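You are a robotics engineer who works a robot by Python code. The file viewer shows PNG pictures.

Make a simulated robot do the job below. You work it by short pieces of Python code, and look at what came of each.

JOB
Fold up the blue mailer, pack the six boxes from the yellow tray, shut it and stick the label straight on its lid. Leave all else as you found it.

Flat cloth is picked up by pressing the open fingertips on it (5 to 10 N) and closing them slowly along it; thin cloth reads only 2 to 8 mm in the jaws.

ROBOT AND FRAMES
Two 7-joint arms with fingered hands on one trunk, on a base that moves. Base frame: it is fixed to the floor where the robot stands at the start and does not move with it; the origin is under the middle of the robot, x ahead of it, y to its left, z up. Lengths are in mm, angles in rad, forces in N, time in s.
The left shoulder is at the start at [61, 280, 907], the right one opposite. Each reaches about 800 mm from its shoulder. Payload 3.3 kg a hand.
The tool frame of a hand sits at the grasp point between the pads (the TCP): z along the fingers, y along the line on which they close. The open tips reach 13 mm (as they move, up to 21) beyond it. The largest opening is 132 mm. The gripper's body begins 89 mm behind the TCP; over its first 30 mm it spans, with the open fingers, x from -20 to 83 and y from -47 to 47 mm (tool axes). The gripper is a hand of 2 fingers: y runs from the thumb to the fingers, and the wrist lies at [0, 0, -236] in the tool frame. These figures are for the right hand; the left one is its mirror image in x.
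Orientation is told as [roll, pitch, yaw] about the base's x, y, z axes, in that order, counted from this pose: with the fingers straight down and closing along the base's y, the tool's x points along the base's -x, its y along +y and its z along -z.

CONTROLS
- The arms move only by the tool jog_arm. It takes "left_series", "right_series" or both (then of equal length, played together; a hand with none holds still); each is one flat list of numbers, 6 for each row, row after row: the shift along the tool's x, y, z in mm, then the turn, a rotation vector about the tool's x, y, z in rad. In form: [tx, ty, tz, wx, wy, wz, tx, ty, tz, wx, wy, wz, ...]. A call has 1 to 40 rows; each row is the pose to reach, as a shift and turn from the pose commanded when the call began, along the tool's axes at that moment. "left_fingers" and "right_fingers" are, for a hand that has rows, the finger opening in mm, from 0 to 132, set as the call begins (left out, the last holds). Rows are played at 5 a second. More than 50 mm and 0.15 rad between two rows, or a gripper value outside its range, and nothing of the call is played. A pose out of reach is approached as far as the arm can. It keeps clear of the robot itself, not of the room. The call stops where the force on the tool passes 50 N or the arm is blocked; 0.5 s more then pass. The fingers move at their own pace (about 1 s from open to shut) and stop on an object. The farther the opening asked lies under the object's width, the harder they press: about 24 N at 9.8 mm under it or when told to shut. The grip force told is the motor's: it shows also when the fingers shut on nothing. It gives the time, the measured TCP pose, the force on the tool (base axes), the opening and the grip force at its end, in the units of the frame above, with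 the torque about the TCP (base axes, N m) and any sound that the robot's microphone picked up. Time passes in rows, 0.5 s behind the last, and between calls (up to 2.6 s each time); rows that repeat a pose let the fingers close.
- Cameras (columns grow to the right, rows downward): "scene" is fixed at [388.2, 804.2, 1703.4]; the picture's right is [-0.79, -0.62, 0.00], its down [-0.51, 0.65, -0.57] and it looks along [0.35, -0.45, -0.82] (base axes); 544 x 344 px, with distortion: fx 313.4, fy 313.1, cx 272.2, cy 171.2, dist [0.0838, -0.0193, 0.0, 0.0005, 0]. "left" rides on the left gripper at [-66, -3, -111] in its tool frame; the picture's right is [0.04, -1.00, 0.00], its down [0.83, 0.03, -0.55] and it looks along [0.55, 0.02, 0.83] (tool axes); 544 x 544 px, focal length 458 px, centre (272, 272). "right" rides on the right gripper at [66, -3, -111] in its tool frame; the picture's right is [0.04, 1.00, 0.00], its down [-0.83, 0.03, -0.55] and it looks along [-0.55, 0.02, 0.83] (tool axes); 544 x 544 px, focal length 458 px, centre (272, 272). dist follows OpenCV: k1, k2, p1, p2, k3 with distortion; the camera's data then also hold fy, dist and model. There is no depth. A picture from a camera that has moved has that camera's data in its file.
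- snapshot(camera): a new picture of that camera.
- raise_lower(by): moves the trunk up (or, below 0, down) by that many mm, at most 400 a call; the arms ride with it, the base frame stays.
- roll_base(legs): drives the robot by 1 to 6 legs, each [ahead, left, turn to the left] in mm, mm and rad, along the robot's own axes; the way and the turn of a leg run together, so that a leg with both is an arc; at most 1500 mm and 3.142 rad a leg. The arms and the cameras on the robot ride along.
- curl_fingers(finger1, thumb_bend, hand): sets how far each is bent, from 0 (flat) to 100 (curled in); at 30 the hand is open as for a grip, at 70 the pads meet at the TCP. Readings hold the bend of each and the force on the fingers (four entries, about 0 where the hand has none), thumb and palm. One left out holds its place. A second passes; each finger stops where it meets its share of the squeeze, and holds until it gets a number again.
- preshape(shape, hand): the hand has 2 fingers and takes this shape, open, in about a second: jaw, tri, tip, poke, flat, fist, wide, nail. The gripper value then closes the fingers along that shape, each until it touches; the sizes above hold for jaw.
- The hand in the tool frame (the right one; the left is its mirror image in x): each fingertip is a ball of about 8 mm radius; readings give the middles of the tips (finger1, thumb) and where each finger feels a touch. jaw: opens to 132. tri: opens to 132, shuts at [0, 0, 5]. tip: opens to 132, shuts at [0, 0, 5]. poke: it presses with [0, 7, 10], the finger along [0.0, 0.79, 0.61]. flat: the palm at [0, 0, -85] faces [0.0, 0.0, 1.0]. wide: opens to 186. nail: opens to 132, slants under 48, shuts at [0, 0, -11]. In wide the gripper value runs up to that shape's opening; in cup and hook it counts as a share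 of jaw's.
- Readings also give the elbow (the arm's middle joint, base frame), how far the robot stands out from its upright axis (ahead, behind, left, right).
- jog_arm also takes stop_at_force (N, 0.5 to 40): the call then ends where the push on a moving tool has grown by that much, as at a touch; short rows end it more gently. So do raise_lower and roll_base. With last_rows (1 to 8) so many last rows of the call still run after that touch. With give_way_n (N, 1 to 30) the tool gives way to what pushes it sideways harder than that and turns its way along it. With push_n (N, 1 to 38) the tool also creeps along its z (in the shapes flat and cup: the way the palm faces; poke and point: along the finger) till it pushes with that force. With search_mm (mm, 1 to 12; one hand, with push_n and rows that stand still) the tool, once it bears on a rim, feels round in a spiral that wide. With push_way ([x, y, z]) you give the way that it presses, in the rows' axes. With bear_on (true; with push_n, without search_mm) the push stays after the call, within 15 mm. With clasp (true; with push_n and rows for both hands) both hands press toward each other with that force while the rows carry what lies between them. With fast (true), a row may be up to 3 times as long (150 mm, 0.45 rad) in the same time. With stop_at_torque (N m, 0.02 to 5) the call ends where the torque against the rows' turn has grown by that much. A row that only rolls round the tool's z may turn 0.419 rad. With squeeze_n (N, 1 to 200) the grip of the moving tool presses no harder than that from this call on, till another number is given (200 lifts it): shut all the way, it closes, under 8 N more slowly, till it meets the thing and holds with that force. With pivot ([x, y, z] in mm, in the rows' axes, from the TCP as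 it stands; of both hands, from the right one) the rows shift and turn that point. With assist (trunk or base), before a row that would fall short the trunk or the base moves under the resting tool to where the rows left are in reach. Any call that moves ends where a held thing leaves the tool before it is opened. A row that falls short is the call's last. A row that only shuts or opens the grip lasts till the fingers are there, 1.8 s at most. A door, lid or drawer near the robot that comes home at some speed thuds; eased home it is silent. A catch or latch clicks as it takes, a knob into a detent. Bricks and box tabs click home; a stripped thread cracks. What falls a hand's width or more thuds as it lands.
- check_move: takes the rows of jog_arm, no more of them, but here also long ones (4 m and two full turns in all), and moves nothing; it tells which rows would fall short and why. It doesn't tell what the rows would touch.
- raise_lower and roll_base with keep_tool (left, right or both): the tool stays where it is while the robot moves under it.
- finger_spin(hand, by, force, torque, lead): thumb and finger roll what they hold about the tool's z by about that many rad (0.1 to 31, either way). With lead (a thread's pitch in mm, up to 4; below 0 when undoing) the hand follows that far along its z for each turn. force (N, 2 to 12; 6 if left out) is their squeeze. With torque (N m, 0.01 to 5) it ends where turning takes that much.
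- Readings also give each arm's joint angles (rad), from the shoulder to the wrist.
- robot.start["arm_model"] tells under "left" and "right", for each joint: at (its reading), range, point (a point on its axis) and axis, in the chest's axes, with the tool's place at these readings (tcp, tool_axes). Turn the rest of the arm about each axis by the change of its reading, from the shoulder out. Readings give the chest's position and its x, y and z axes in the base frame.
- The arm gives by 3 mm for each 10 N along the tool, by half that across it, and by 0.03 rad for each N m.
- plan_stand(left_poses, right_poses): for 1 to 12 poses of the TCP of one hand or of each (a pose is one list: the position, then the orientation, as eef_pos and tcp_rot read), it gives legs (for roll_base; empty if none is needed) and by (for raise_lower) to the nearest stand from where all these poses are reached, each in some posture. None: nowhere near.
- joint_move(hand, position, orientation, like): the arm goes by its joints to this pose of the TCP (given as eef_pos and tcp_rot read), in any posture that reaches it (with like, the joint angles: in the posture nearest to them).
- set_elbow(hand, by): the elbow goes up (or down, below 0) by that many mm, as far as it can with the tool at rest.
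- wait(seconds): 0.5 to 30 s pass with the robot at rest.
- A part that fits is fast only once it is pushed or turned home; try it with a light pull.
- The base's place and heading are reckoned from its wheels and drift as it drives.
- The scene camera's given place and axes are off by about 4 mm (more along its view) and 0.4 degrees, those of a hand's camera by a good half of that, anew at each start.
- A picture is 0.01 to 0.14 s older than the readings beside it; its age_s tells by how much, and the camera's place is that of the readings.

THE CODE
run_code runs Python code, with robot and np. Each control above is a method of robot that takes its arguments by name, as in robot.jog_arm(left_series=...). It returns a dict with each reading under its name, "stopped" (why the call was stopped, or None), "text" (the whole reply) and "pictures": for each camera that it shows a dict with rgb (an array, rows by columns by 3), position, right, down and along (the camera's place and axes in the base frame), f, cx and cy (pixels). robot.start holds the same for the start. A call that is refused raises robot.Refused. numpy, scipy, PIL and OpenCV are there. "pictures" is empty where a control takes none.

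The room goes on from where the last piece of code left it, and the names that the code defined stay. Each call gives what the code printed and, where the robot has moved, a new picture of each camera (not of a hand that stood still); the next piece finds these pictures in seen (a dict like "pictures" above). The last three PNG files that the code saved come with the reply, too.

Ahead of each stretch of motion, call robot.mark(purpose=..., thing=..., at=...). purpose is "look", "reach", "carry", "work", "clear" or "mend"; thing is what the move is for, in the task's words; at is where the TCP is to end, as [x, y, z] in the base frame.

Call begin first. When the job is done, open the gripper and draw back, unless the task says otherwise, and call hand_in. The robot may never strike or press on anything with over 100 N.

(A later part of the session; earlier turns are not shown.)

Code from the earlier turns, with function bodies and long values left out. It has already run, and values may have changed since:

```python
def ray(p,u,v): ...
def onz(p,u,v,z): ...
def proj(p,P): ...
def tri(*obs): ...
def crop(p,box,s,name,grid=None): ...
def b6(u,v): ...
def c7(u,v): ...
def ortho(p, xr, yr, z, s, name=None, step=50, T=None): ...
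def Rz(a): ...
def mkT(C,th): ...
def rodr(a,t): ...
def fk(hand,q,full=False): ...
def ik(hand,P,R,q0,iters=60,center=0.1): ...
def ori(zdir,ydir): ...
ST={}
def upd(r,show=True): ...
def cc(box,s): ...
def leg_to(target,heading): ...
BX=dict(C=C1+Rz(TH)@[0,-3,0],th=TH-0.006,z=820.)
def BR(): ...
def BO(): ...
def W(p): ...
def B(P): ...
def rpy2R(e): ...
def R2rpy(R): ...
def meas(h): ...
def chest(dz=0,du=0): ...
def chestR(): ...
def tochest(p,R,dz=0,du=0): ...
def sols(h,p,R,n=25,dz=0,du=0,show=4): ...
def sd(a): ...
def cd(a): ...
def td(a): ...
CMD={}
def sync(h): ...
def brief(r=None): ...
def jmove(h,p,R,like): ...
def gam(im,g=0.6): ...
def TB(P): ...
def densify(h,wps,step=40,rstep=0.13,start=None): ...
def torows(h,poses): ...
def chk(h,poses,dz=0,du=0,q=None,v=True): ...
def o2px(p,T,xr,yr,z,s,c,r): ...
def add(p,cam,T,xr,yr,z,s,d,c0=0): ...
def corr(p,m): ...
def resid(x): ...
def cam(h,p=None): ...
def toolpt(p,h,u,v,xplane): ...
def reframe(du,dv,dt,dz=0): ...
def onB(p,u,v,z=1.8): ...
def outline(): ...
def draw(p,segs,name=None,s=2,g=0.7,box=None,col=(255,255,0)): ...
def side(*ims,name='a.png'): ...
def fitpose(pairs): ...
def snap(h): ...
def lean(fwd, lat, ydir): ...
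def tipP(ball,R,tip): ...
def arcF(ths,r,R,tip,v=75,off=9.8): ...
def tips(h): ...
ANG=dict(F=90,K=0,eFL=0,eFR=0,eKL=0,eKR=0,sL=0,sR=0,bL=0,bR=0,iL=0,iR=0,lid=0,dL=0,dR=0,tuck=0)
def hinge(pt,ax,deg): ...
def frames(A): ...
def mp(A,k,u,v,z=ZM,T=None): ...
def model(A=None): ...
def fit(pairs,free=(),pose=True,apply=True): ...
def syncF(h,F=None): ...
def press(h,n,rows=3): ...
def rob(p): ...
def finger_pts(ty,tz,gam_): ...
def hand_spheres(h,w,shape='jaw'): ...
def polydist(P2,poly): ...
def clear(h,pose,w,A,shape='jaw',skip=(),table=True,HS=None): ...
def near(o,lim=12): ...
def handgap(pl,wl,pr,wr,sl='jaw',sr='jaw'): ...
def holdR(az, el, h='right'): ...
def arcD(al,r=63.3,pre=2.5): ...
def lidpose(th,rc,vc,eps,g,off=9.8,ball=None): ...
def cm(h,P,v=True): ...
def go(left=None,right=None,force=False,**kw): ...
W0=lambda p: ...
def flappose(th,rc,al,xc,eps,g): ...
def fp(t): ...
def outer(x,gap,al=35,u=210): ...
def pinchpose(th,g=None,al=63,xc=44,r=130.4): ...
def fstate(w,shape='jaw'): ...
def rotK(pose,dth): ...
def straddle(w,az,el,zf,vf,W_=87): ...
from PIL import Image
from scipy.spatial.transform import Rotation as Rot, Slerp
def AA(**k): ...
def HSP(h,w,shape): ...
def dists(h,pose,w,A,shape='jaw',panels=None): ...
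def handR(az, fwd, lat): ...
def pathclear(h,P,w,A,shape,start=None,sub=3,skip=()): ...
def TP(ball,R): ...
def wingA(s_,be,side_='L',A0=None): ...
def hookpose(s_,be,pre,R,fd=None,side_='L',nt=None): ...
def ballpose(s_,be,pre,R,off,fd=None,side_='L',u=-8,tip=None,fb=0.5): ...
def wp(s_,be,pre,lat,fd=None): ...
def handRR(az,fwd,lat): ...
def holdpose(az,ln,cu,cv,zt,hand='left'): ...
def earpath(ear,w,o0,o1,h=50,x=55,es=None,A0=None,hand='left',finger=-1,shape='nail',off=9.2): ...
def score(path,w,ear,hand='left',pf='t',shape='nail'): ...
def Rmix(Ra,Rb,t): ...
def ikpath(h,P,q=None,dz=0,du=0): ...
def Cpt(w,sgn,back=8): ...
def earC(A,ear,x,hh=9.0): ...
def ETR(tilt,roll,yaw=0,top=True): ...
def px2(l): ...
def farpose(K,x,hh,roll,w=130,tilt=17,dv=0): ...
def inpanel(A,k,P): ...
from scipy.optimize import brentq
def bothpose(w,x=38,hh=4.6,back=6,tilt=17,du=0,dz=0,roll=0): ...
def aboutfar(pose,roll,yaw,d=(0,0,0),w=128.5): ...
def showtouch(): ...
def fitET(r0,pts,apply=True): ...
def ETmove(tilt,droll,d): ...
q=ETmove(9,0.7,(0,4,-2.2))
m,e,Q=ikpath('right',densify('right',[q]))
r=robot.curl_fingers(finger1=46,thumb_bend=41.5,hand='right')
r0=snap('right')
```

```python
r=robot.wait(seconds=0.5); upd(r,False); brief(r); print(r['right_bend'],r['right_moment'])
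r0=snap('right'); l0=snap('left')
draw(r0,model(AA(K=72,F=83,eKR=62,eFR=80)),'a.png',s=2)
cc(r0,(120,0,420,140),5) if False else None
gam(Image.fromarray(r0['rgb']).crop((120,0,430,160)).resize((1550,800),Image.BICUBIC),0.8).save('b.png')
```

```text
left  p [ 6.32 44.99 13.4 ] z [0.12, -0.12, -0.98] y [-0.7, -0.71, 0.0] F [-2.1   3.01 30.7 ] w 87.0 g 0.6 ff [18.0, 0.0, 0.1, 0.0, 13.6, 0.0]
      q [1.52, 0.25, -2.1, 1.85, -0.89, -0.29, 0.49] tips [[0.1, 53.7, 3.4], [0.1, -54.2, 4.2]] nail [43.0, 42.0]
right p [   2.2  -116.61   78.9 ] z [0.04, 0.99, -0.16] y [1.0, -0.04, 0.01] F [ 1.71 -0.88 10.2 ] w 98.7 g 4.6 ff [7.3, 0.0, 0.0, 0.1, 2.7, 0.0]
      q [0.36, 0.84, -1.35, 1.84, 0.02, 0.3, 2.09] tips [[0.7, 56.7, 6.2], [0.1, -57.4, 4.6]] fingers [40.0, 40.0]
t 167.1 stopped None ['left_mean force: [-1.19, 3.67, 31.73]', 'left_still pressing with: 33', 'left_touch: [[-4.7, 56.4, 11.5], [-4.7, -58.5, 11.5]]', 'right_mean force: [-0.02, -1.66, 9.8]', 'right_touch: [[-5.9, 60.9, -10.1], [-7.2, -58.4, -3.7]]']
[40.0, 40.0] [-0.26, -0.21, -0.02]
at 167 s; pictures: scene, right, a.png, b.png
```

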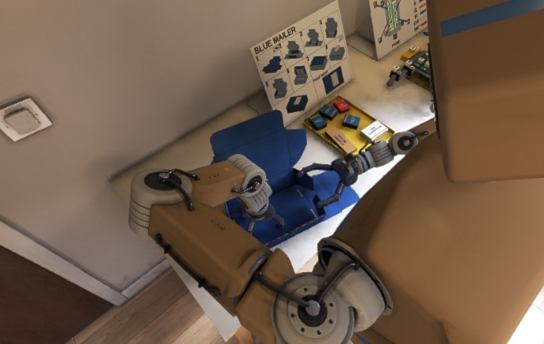

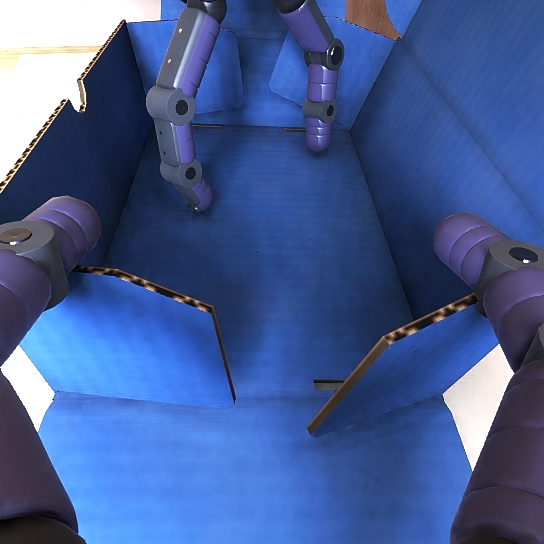

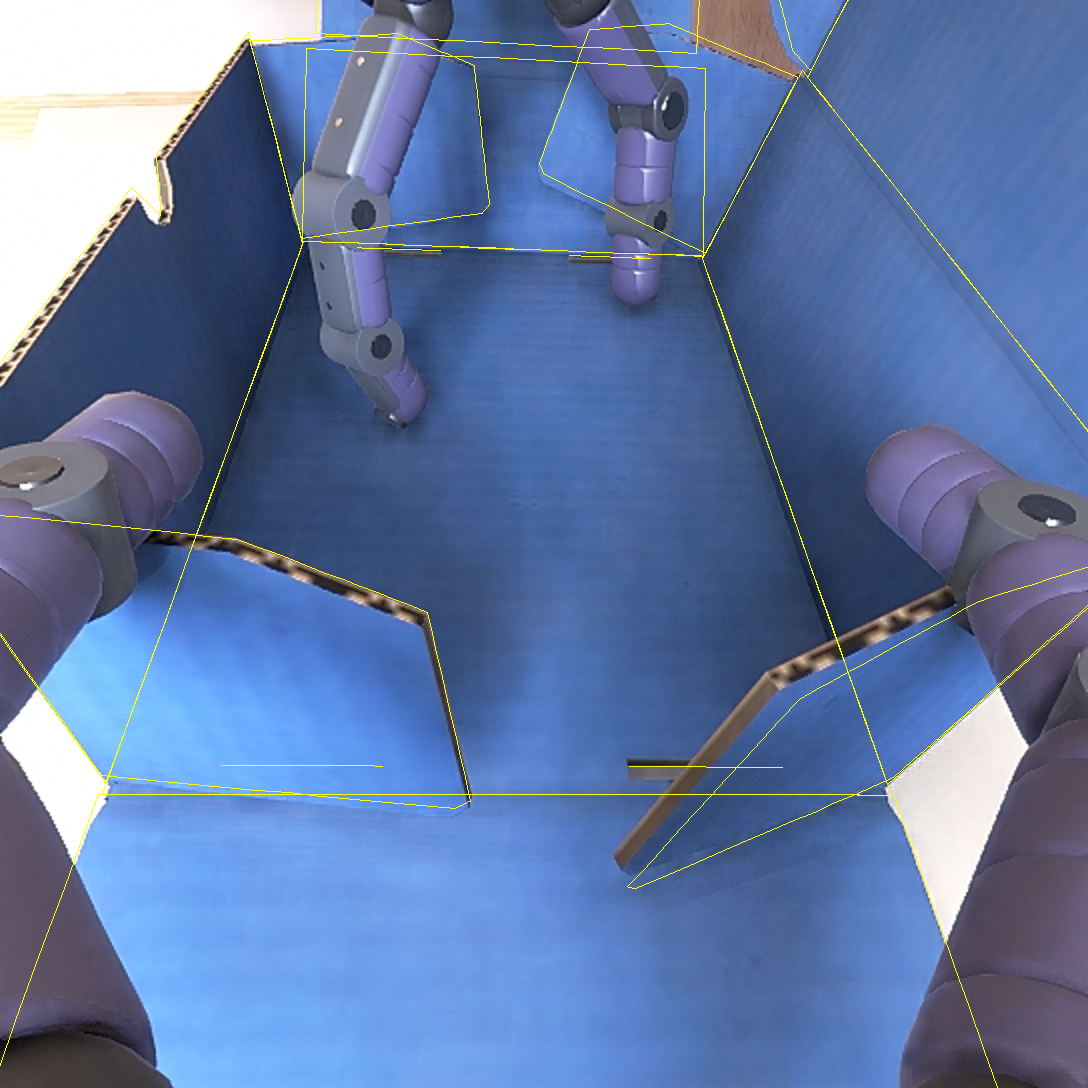

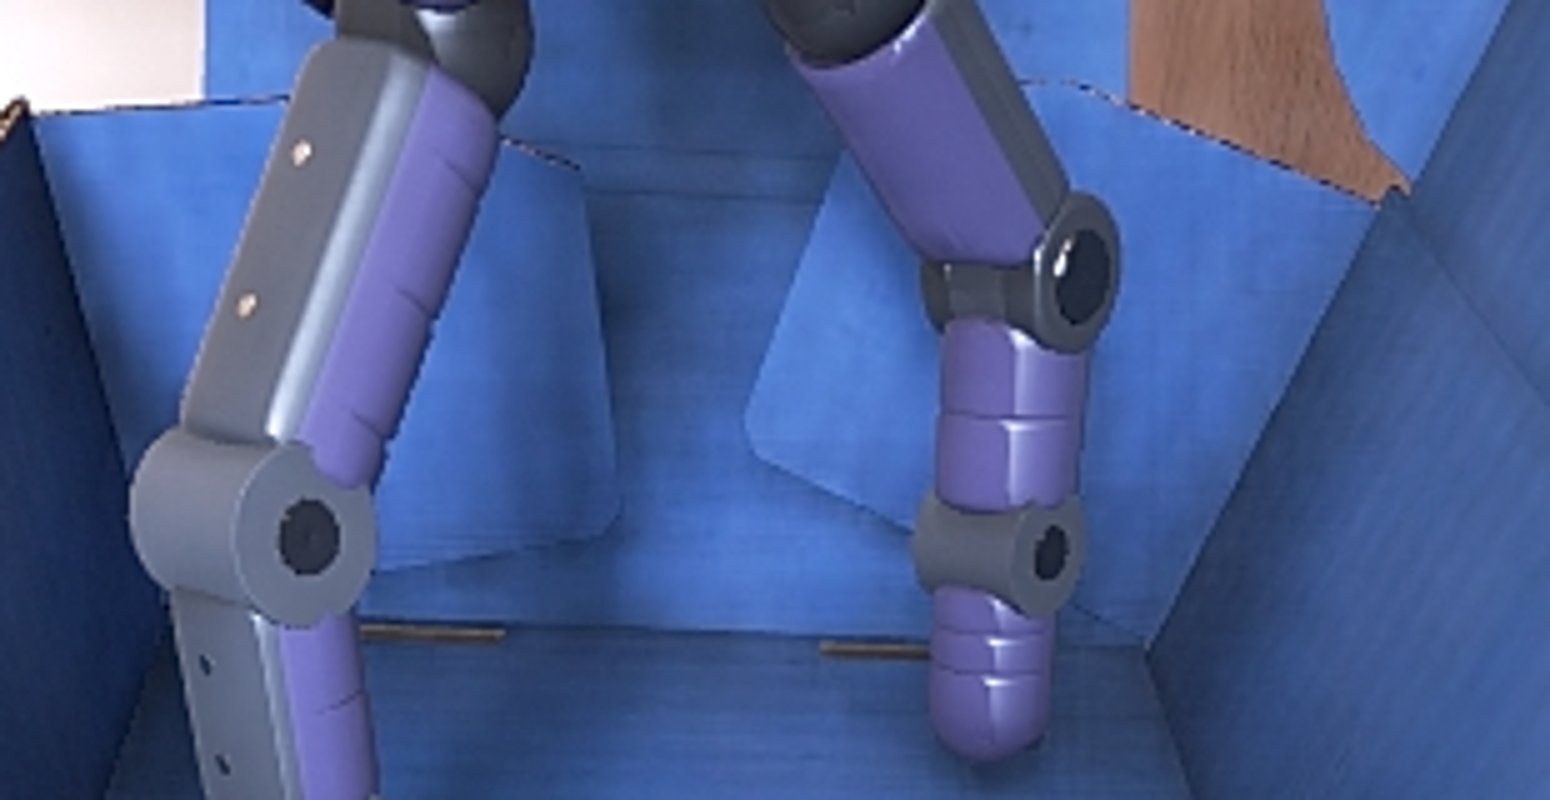

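```python
rows=[ETmove(9,2.4*t,(-7.5*t,1.5*t,-3.8*t)) for t in (0.1,0.25,0.45,0.65,0.85,1.0)]
r=go(right=rows,rf=70,squeeze_n=6)
r0=snap('right'); draw(r0,model(AA(K=86,F=86,eKR=68,eFR=80)),'a.png',s=2)
```

```text
left  p [ 6.32 44.99 13.4 ] z [0.13, -0.13, -0.98] y [-0.7, -0.71, 0.0] F [-2.23  4.04 31.8 ] w 87.0 g 0.0 ff [18.3, 0.1, 0.0, 0.1, 13.1, 0.0]
      q [1.52, 0.25, -2.1, 1.84, -0.89, -0.29, 0.49] tips [[0.1, 53.7, 3.4], [0.1, -54.2, 4.2]] nail [43.0, 42.0]
right p [  -4.86 -115.48   74.4 ] z [0.03, 0.99, -0.16] y [1.0, -0.04, -0.04] F [-1.91 -0.63  8.2 ] w 59.5 g 1.0 ff [6.8, 0.0, 0.0, 0.1, 2.0, 0.0]
      q [0.34, 0.83, -1.34, 1.83, 0.02, 0.3, 2.12] tips [[-0.5, 36.4, 5.6], [0.3, -40.0, 4.8]] jaw [53.0, 51.0]
t 168.7 stopped None ['left_still pressing with: 33', 'left_touch: [[-4.6, 56.6, 11.8], [-4.7, -58.6, 12.0]]', 'right_touch: [[-5.7, 49.1, -9.3], [-6.9, -43.2, -5.0]]', "right joints allow a turn about the tool's z of: [1.047, -5.411]"]
at 169 s; pictures: scene, right, a.png
```

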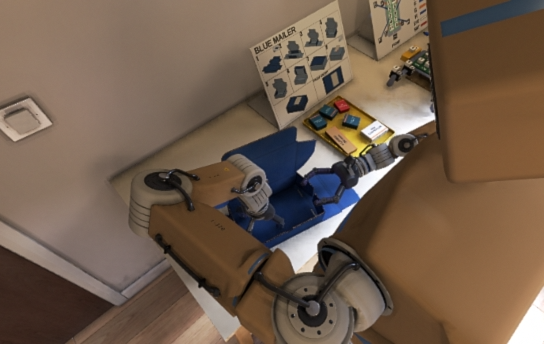

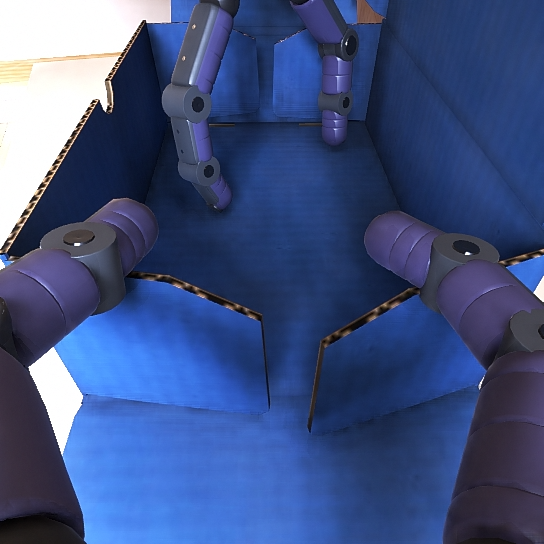

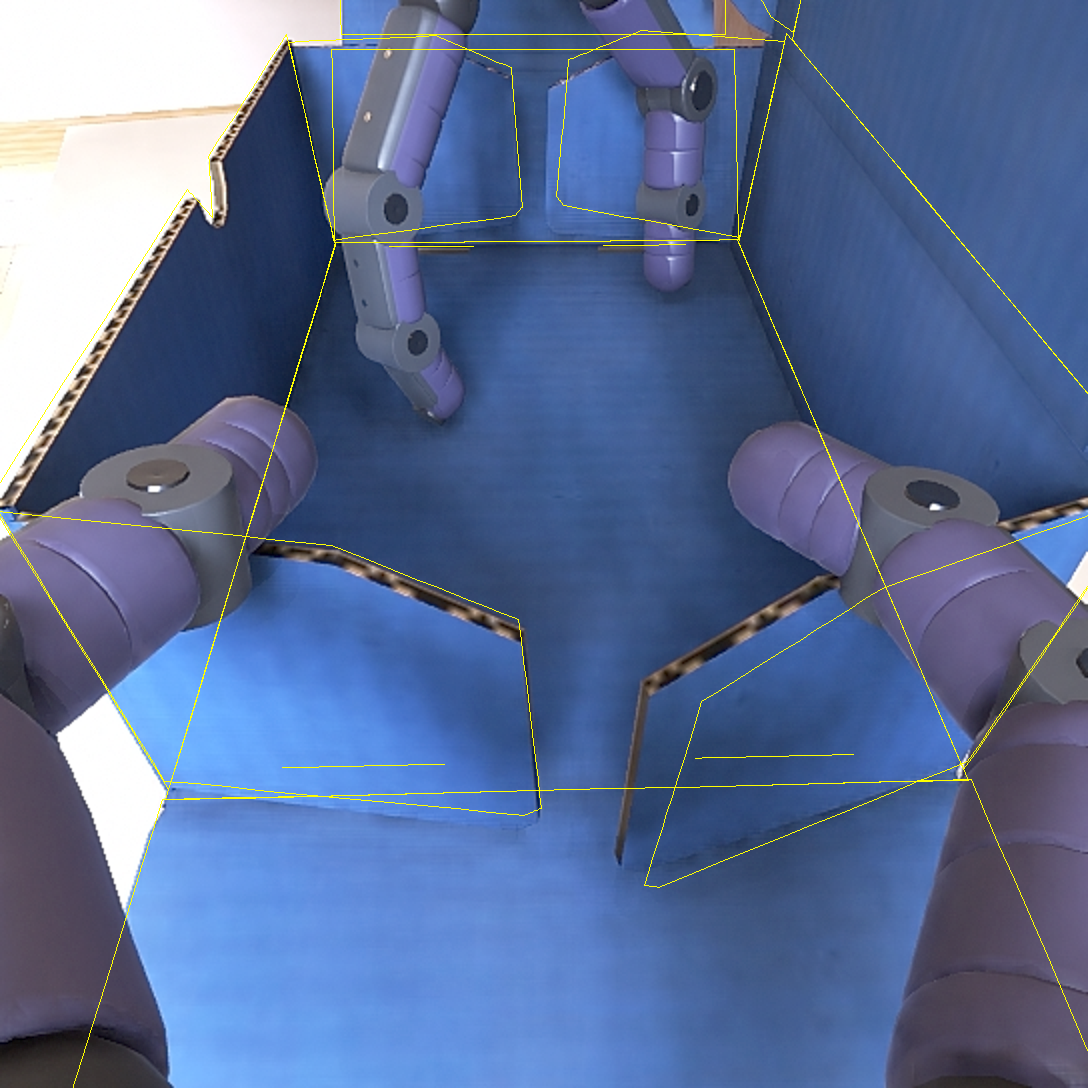

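```python
r=robot.wait(seconds=1.0); upd(r,False); brief(r)
r0=snap('right'); draw(r0,model(AA(K=86,F=85,eKR=72,eFR=80)),'a.png',s=2)
```

```text
left  p [ 6.32 44.99 13.4 ] z [0.13, -0.13, -0.98] y [-0.7, -0.71, 0.0] F [-2.2   2.74 32.3 ] w 87.0 g 0.7 ff [18.2, 0.1, 0.0, 0.0, 13.3, 0.0]
      q [1.52, 0.25, -2.1, 1.84, -0.89, -0.29, 0.49] tips [[0.1, 53.7, 3.4], [0.1, -54.2, 4.2]] nail [43.0, 42.0]
right p [  -5.09 -115.47   74.9 ] z [0.03, 0.99, -0.16] y [1.0, -0.04, -0.03] F [-1.24 -1.64  9.3 ] w 62.8 g 0.4 ff [7.5, 0.1, 0.0, 0.0, 2.0, 0.0]
      q [0.34, 0.83, -1.34, 1.84, 0.02, 0.3, 2.12] tips [[-0.1, 38.5, 4.6], [-0.1, -40.3, 3.9]] jaw [52.0, 50.0]
t 169.8 stopped None ['left_mean force: [-0.74, 3.48, 31.2]', 'left_still pressing with: 33', 'left_touch: [[-5.2, 56.1, 12.1], [-4.9, -59.1, 11.9]]', 'right_mean force: [-1.91, -0.43, 9.16]', 'right_touch: [[-5.7, 48.0, -8.4], [-6.9, -44.3, -5.2]]']
at 170 s; pictures: scene, a.png
```

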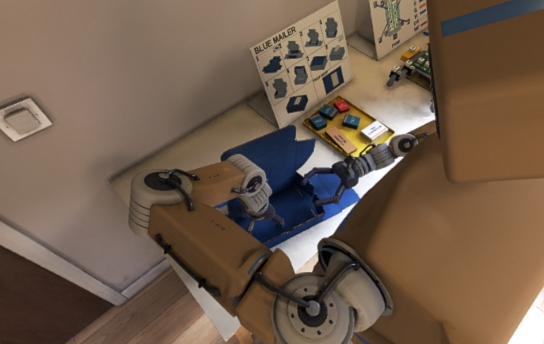

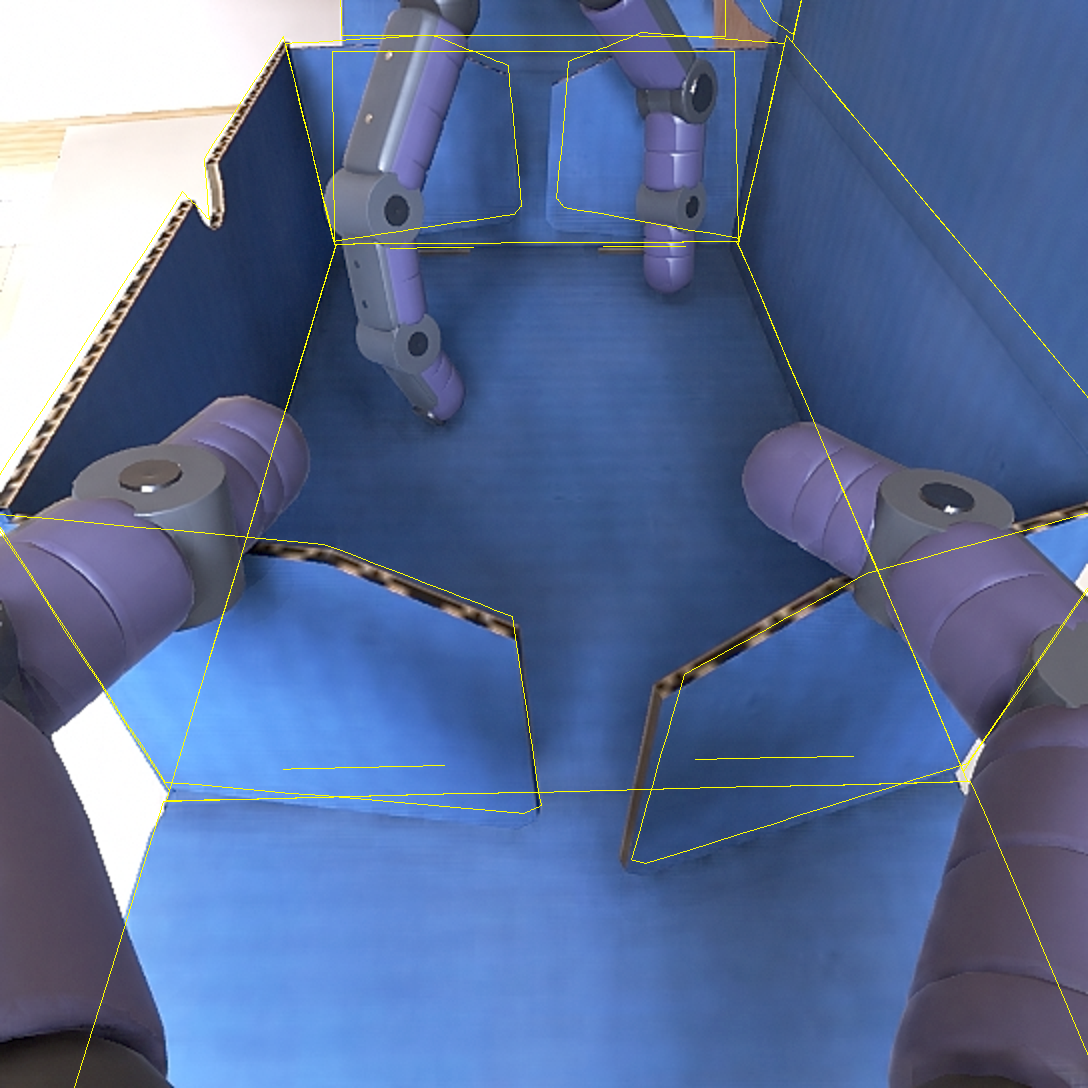

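```python
ANG.update(K=88,F=86.5,eKR=73,eFR=80,eKL=86,eFL=86,sL=45)
def rollA(s_,be,side_='L'): return wingA(s_,be,side_)
wR=44
def rollpose(s_,be,r,lam,w=wR,u=-12,fwd=9,off=9.3,side_='L'):
    sg=1 if side_=='L' else -1
    R=handR(0,fwd,-lam) if sg>0 else handRR(0,fwd,-lam)
    b=mp(rollA(s_,be,side_),'i'+side_,u,sg*(199.2+r),z=-off)
    return (b-R@np.array([0,w/2+8.3,5]),R)
def thumbpos(q,w=wR): return q[0]+q[1]@np.array([0,-(w/2+8.3),5])
seq=[(45,20,52,34,27),(45,20,52,34,19),(58,22,50,34,15),(72,25,48,33,11),(86,30,46,32,9.5),(90,45,45,30,9.3),(90,60,44,28,9.3),(90,75,43,26,9.3),(90,90,42,22,9.3),(90,105,43,17,9.3),(90,118,46,12,9.3),(90,130,51,8,9.3)]
for s_,be,r_,lam,off in seq:
    q=rollpose(s_,be,r_,lam,off=off)
    print(s_,be,q[0],'thumb',thumbpos(q),near(clear('left',q,wR,rollA(s_,be),'jaw'),22))
syncF('left'); c0=CMD['left']; print(c0[0])
Rtop=handR(0,9,-18)
out=densify('left',[(c0[0]+[0,0,26],c0[1],26),(np.array([-6,55,120]),handR(-18,9,-6),45),(np.array([-12,125,168]),handR(0,9,-12),45),(np.array([-12,215,175]),handR(0,9,-22),48)],rstep=0.145)
print(len(out),pathclear('left',out[1:],90,ANG,'jaw',start=out[0]),near(clear('left',out[-1],132,ANG,'jaw'),40))
print(cm('left',out+densify('left',[rollpose(s_,be,r_,lam,off=off) for s_,be,r_,lam,off in seq],start=out[-1])))
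```

```text
45 20 [-10.02 250.4   80.66] thumb [ -6.74 272.85  59.95] {'iL': (8.3, 'fmid')}
45 20 [-10.02 243.15  84.04] thumb [ -6.74 265.6   63.33] {'iL': (0.3, 'fmid')}
58 22 [-10.02 213.17 102.87] thumb [ -6.74 235.61  82.17] {'iL': (1.4, 'fmid')}
72 25 [-10.1  177.19 113.94] thumb [ -6.88 200.    93.63] {'iL': (3.0, 'ftip')}
86 30 [-10.18 141.31 114.61] thumb [ -7.02 164.47  94.69] {'iL': (1.5, 'ftip')}
90 45 [-10.33 121.69 108.58] thumb [ -7.3  145.53  89.46] {'iL': (1.3, 'ftip'), 'sL': (20.8, 'ttip')}
90 60 [-10.49 113.   101.05] thumb [ -7.59 137.5   82.77] {'iL': (1.3, 'ftip'), 'sL': (10.6, 'ttip'), 'eFL': (18.0, 'ttip')}
90 75 [-10.65 106.82  91.81] thumb [ -7.89 131.95  74.37] {'iL': (1.3, 'ftip'), 'sL': (3.5, 'ttip'), 'eFL': (8.3, 'ttip'), 'eKL': (15.4, 'ttip')}
90 90 [-10.97 103.71  82.58] thumb [ -8.49 129.99  66.91] {'iL': (1.3, 'ftip'), 'sL': (1.5, 'ttip'), 'eFL': (1.7, 'ttip'), 'eKL': (10.5, 'ttip')}
90 105 [-11.38 101.51  73.15] thumb [ -9.26 129.07  59.77] {'eFL': (-1.8, 'ttip'), 'sL': (0.6, 'ttip'), 'iL': (1.3, 'ftip'), 'eKL': (8.6, 'ttip')}
90 118 [-11.79 100.16  63.93] thumb [-10.05 128.79  52.95] {'eFL': (-2.0, 'ttip'), 'sL': (0.3, 'ttip'), 'iL': (1.3, 'ftip'), 'eKL': (8.9, 'ttip')}
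90 130 [-12.12  99.69  53.13] thumb [-10.7  129.02  44.13] {'eFL': (-1.7, 'ttip'), 'sL': (0.5, 'ttip'), 'iL': (1.3, 'ftip'), 'eKL': (9.3, 'ttip')}
[ 7.26 43.97  3.77]
10 (13.4, ('eKL', 'tmid', 1)) {}
check left : every row is in reach
True
at 170 s; pictures: scene
```

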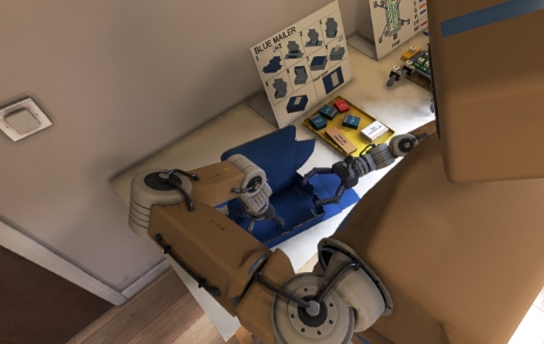

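```python
qr=ETmove(9,-0.7,(0,0,-0.7))
robot.mark(purpose='reach',thing='left inner wall of the mailer',at=W(out[-1][0]).tolist())
r=go(left=out,right=[qr])
r=robot.preshape(shape='jaw',hand='left'); upd(r,False)
r0=snap('right'); l0=snap('left')
side(draw(l0,model(),None,s=1),draw(r0,model(),None,s=1))
print(ST['right_gripper_width'],ST['right_finger forces'],ST['right_touch'],ST['right_force'],ST['left_gripper_width'])
```

```text
left  p [-17.52 217.04 174.5 ] z [0.15, -0.37, -0.92] y [-0.05, -0.93, 0.37] F [-0.56  0.52  0.  ] w 89.3 g 0.0 ff [0.0, 0.0, 0.0, 0.0, 0.1, 0.0]
      q [1.84, 1.12, -1.88, 2.06, -1.08, 0.26, 0.71] tips [[0.1, 53.5, 4.9], [0.5, -52.6, 4.5]] nail [43.0, 43.0]
right p [  -6.51 -114.24   75.3 ] z [0.04, 0.99, -0.16] y [1.0, -0.04, -0.02] F [-2.31 -2.67 13.  ] w 63.6 g 0.4 ff [8.6, 0.0, 0.0, 0.0, 4.8, 0.0]
      q [0.34, 0.83, -1.35, 1.84, 0.02, 0.3, 2.1] tips [[0.8, 38.8, 5.2], [-0.1, -40.3, 3.9]] jaw [51.0, 50.0]
t 172.4 stopped None ['right_touch: [[-4.7, 47.9, -8.2], [-5.7, -43.4, -5.6]]', "left joints allow a turn about the tool's z of: [3.665, -2.269]", "right joints allow a turn about the tool's z of: [1.047, -5.411]"]
63.6 [8.6, 0.0, 0.0, 0.1, 4.7, 0.0] [[-5.3, 47.9, -8.1], [-5.8, -43.9, -5.1]] [-1.4, -1.1, 12.8] 130.0
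at 173 s; pictures: scene, right, left, a.png
```

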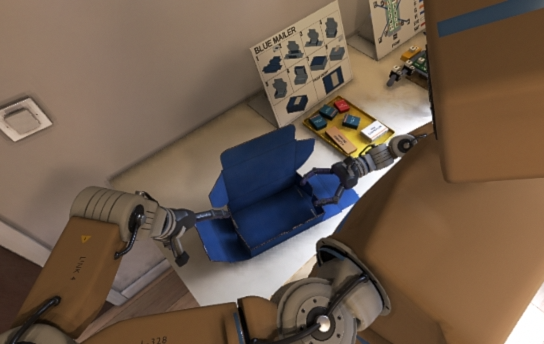

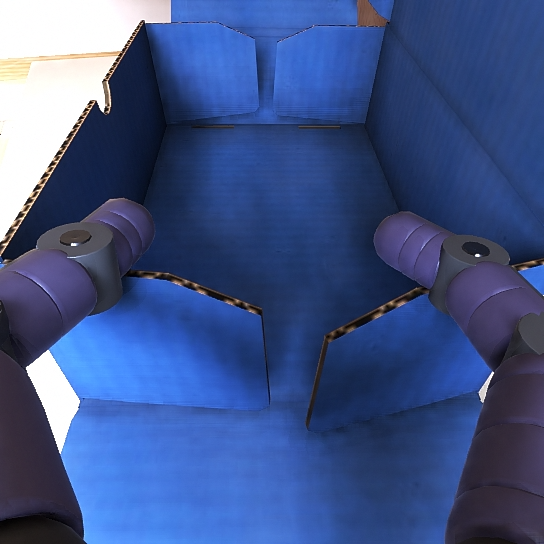

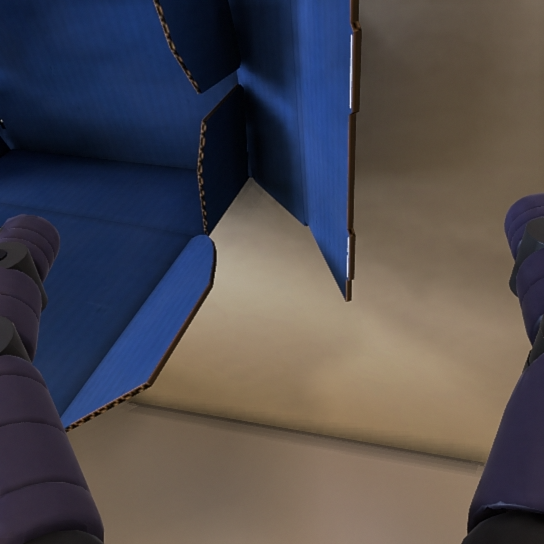

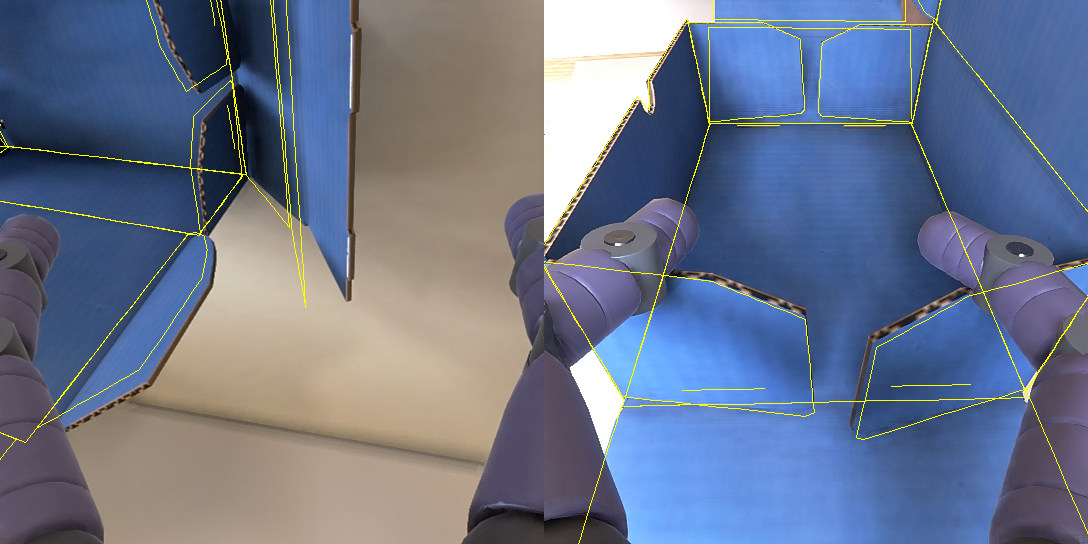

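```python
draw(l0,model(),'a.png',s=4,box=(130,0,400,400),g=0.6)
gam(Image.fromarray(l0['rgb']).crop((130,0,400,400)).resize((1080,1600),Image.BICUBIC),0.55).save('b.png')
```

```text
at 173 s; pictures: a.png, b.png
```

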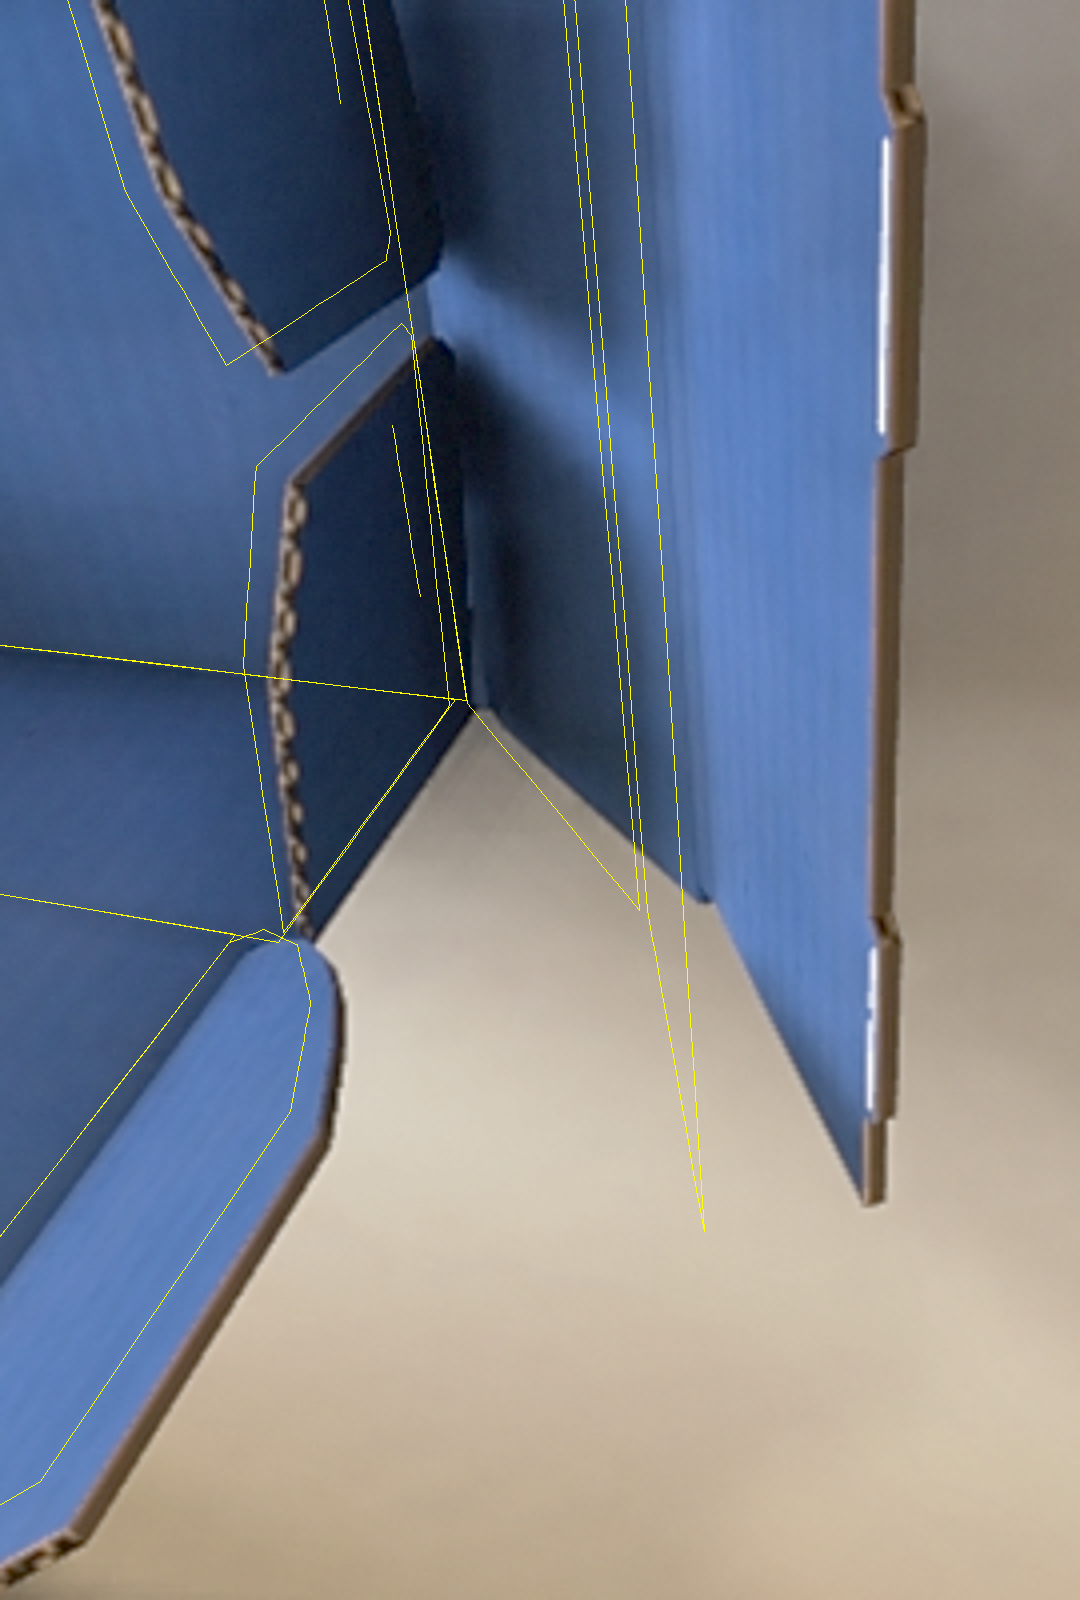

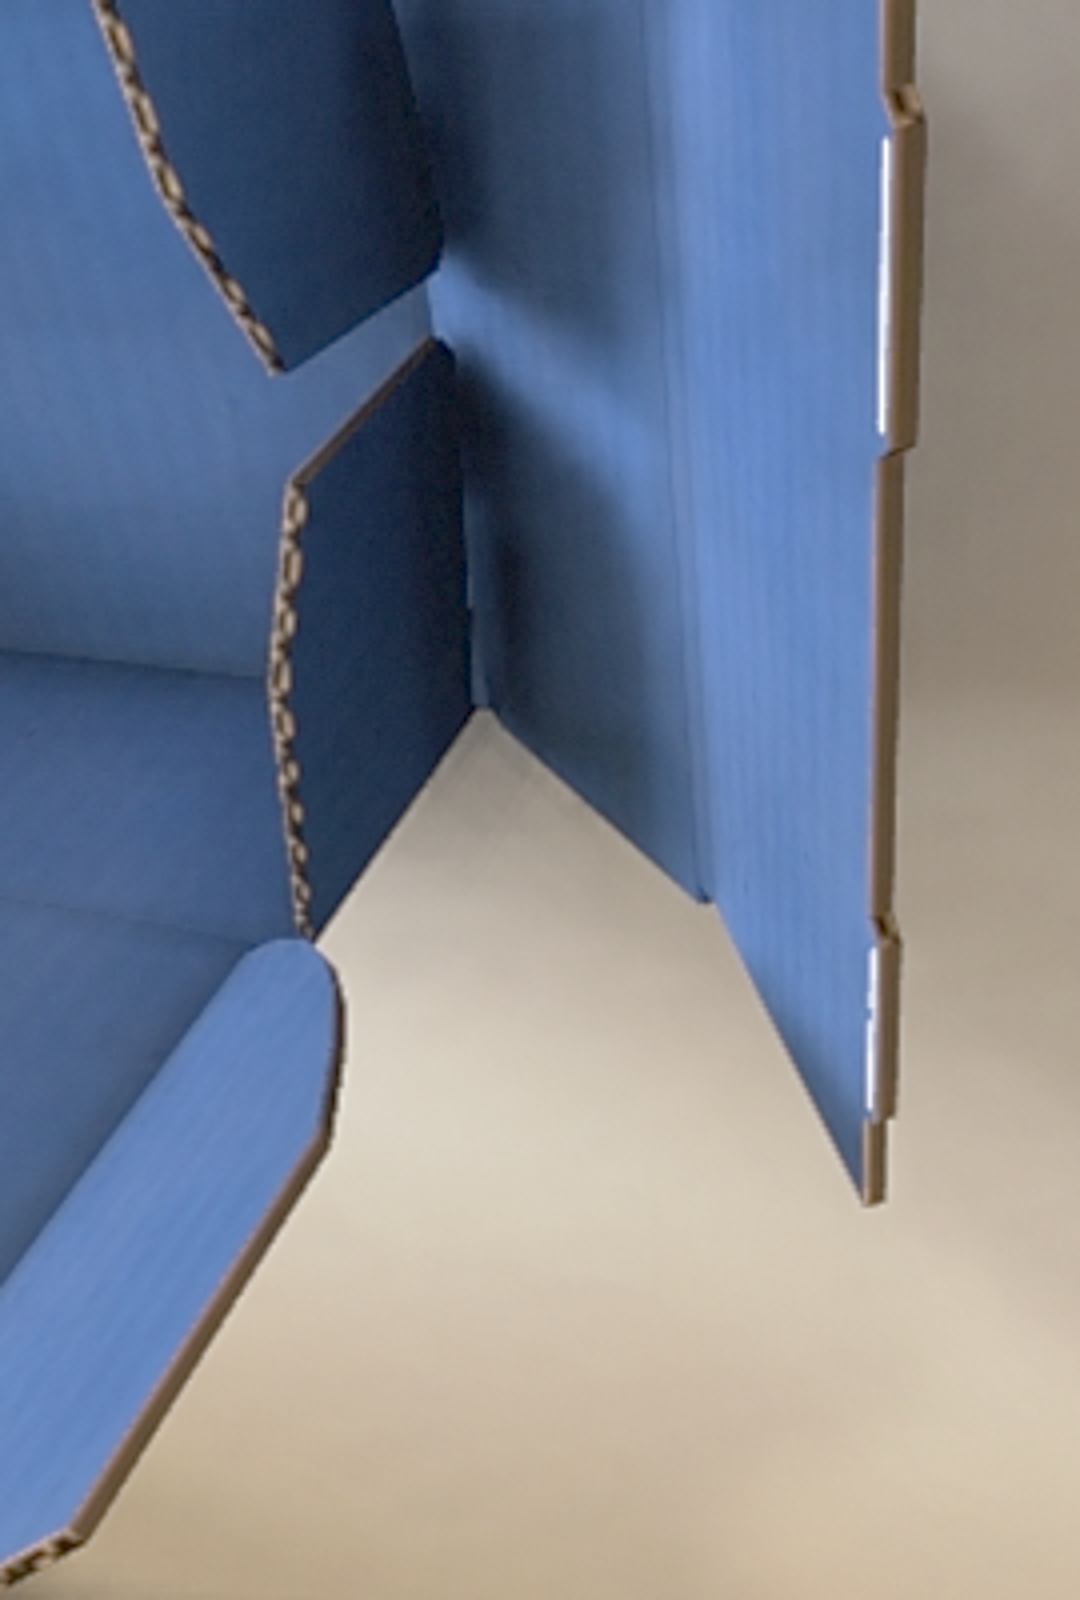

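```python
def cpBX(): return {k:(v.copy() if hasattr(v,'copy') else v) for k,v in BX.items()}
def keepCMD(fn):
    cw={h:(W(CMD[h][0]),BR()@CMD[h][1]) for h in CMD}
    fn()
    for h in cw: CMD[h]=(B(cw[h][0]),BR().T@cw[h][1])
def setBX(b): keepCMD(lambda: BX.update({k:(v.copy() if hasattr(v,'copy') else v) for k,v in b.items()}))
def pxs(l,s,box): return [(c,(p[0]/s+box[0],p[1]/s+box[1]),m) for c,p,m in l]
BXR=cpBX()
prs=pxs([(l0,(486,707),('base',76.7,119.6)),(l0,(698,901),('sL',77.3,193.7)),(l0,(864,1204),('iL',70.2,270.5)),(l0,(875,458),('iL',-24.5,270.5)),(l0,(868,918),('iL',24.5,270.5)),(l0,(293,487),('eKL',130.9,189.2,0)),(l0,(277,372),('eFL',-130.9,189.2,0)),(l0,(432,340),('eKL',82,189.2,0)),(l0,(438,266),('eFL',-82,189.2,-0.9)),(l0,(303,936),('eKL',146.5,117,0)),(l0,(322,1135),('dL',215,172.7,0)),(l0,(75,1537),('dL',268.1,172.7,0))],4,(130,0))
ANG.update(sL=38,bL=7,iL=7)
prs+= [(r0,(167,125),('base',-76.7,119.6))][:0]
keepCMD(lambda: fit(prs,free=('sL','iL','eKL','eFL','K','dL'),pose=True,apply=True))
BXL=cpBX(); print(ANG,BXL,BXR)
draw(l0,model(),'a.png',s=2,g=0.6)
```

```text
shift [1.2 3.2] turn deg 0.20 {'sL': 39.9, 'iL': 9.8, 'eKL': 84.3, 'eFL': 83.1, 'K': 86.6, 'dL': 34.8} res [-0.7, -0.5, -0.5, -0.1, -0.3, -0.6, 0.1, 2.6, -0.0, -2.9, -0.2, 0.8, 0.1, -0.7, 0.2, -1.1, -0.3, -1.0, 1.6, 2.8, -0.7, 2.3, 1.2, -3.0]
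{'F': 86.5, 'K': 86.6489962162727, 'eFL': 83.05560866137455, 'eFR': 80, 'eKL': 84.34559201905577, 'eKR': 73, 'sL': 39.85915800415053, 'sR': 0, 'bL': 7, 'bR': 0, 'iL': 9.849948117361231, 'iR': 0, 'lid': 1, 'dL': 34.78735967171234, 'dR': 0, 'tuck': 0} {'C': array([643.95, 460.22,   0.  ]), 'th': np.float64(-0.4148624129504437), 'z': 821.7} {'C': array([641.55, 457.75,   0.  ]), 'th': np.float64(-0.41826639292932577), 'z': 821.7}
at 173 s; pictures: a.png
```

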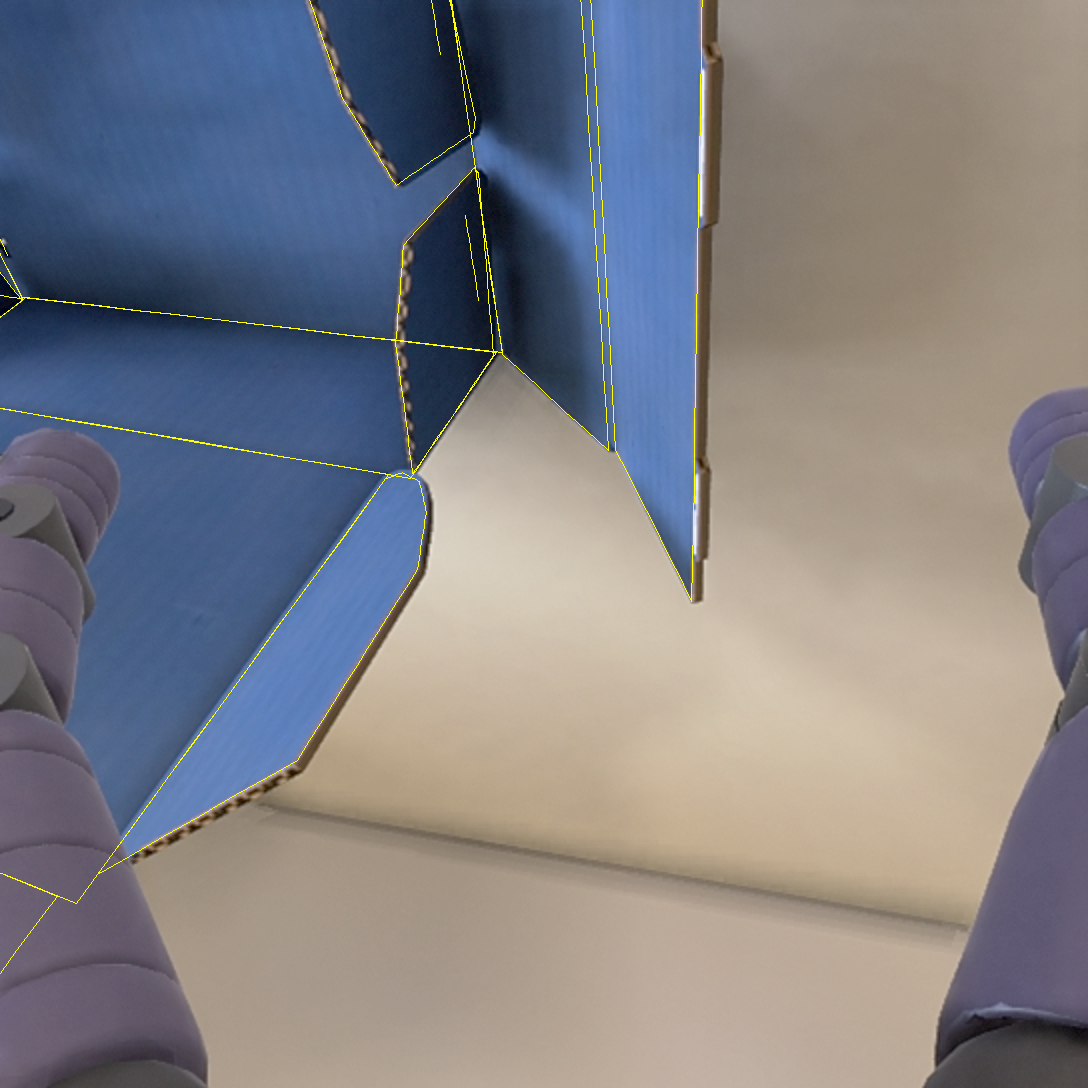

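```python
def rollfit(s_,be,r_,lam,gap=-0.5,side_='L',**k):
    h='left' if side_=='L' else 'right'; w=k.get('w',wR)
    f=lambda off: dists(h,rollpose(s_,be,r_,lam,off=off,side_=side_,**k),w,rollA(s_,be,side_),'jaw',panels=['i'+side_])[0]['i'+side_].min()-gap
    off=brentq(f,5,70) if f(5)<0 else 9.3
    return rollpose(s_,be,r_,lam,off=off,side_=side_,**k),off
seq=[(40,17,56,34,12),(40,18,55,34,1),(50,22,53,34,0),(62,26,51,34,0),(74,29,49,33,0),(86,32,47,32,0.5),(90,45,45,30,0.8),(90,60,44,28,0.8)]
rows=[]
for s_,be,r_,lam,gap in seq:
    q,off=rollfit(s_,be,r_,lam,gap); rows.append(q); print(s_,be,round(off,1),q[0],near(clear('left',q,wR,rollA(s_,be),'jaw'),22))
app=densify('left',[(rows[0][0]+[-2,6,60],Rmix(CMD['left'][1],rows[0][1],0.7),40),(rows[0][0],rows[0][1],35)])
print(pathclear('left',app,wR,ANG,'jaw'))
```

```text
40 17 34.0 [-10.02 267.79  68.11] {'iL': (12.9, 'fmid')}
40 18 22.8 [-10.02 257.17  74.31] {'iL': (1.9, 'fmid')}
50 22 17.2 [-10.02 231.47  94.81] {'iL': (0.9, 'fmid')}
62 26 11.6 [-10.02 198.08 109.69] {'iL': (0.9, 'fmid')}
74 29 8.9 [-10.1  166.9  115.58] {'iL': (0.9, 'ftip')}
86 32 9.4 [-10.18 139.07 115.02] {'iL': (1.4, 'ftip')}
90 45 9.7 [-10.33 121.97 108.86] {'iL': (1.7, 'ftip'), 'sL': (21.2, 'ttip')}
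90 60 9.7 [-10.49 113.2  101.4 ] {'iL': (1.7, 'ftip'), 'sL': (10.9, 'ttip'), 'eFL': (16.7, 'ttip')}
(9.4, ('iL', 'fmid', 3))
at 173 s; pictures: none, as the robot has not moved
```

```python
r=go(left=app,lf=wR,quiet=True); print(r['stopped'],ST['left_force'])
robot.mark(purpose='work',thing='left inner wall of the mailer (roll it over the ears)',at=W(rollpose(90,130,51,8)[0]).tolist())
r=go(left=densify('left',rows[1:],step=22))
r0=snap('right'); l0=snap('left'); A=rollA(90,60); A.update(eKL=89,eFL=89)
a=draw(l0,model(A),None,s=1); setBX(BXR); b=draw(r0,model(A),None,s=1); setBX(BXL); side(a,b)
```

```text
None [0.6, 0.3, 0.4]
left  p [-12.09 116.38 103.2 ] z [0.14, -0.47, -0.87] y [-0.07, -0.88, 0.46] F [-0.67  5.5   5.  ] w 43.1 g 0.0 ff [7.0, 0.0, 0.0, 0.0, 0.1, 0.0]
      q [1.59, 0.92, -1.94, 2.08, -0.78, 0.03, 0.82] tips [[-0.4, 28.3, 5.1], [-0.6, -29.6, 5.0]] jaw [58.0, 57.0]
right p [  -7.53 -116.76   74.2 ] z [0.04, 0.99, -0.16] y [1.0, -0.04, -0.01] F [ 1.15 -1.13 10.1 ] w 68.4 g 0.2 ff [9.6, 0.1, 0.2, 0.1, 0.2, 0.1]
      q [0.34, 0.83, -1.35, 1.84, 0.03, 0.3, 2.09] tips [[0.3, 42.9, 5.1], [-0.3, -42.4, 4.0]] jaw [49.0, 50.0]
t 178.1 stopped None ['left_touch: [[-2.1, 34.5, 10.3], -]', 'right_touch: [[-5.4, 56.3, -12.3], -]', "left joints allow a turn about the tool's z of: [3.84, -2.094]"]
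at 179 s; pictures: scene, right, left, a.png
```

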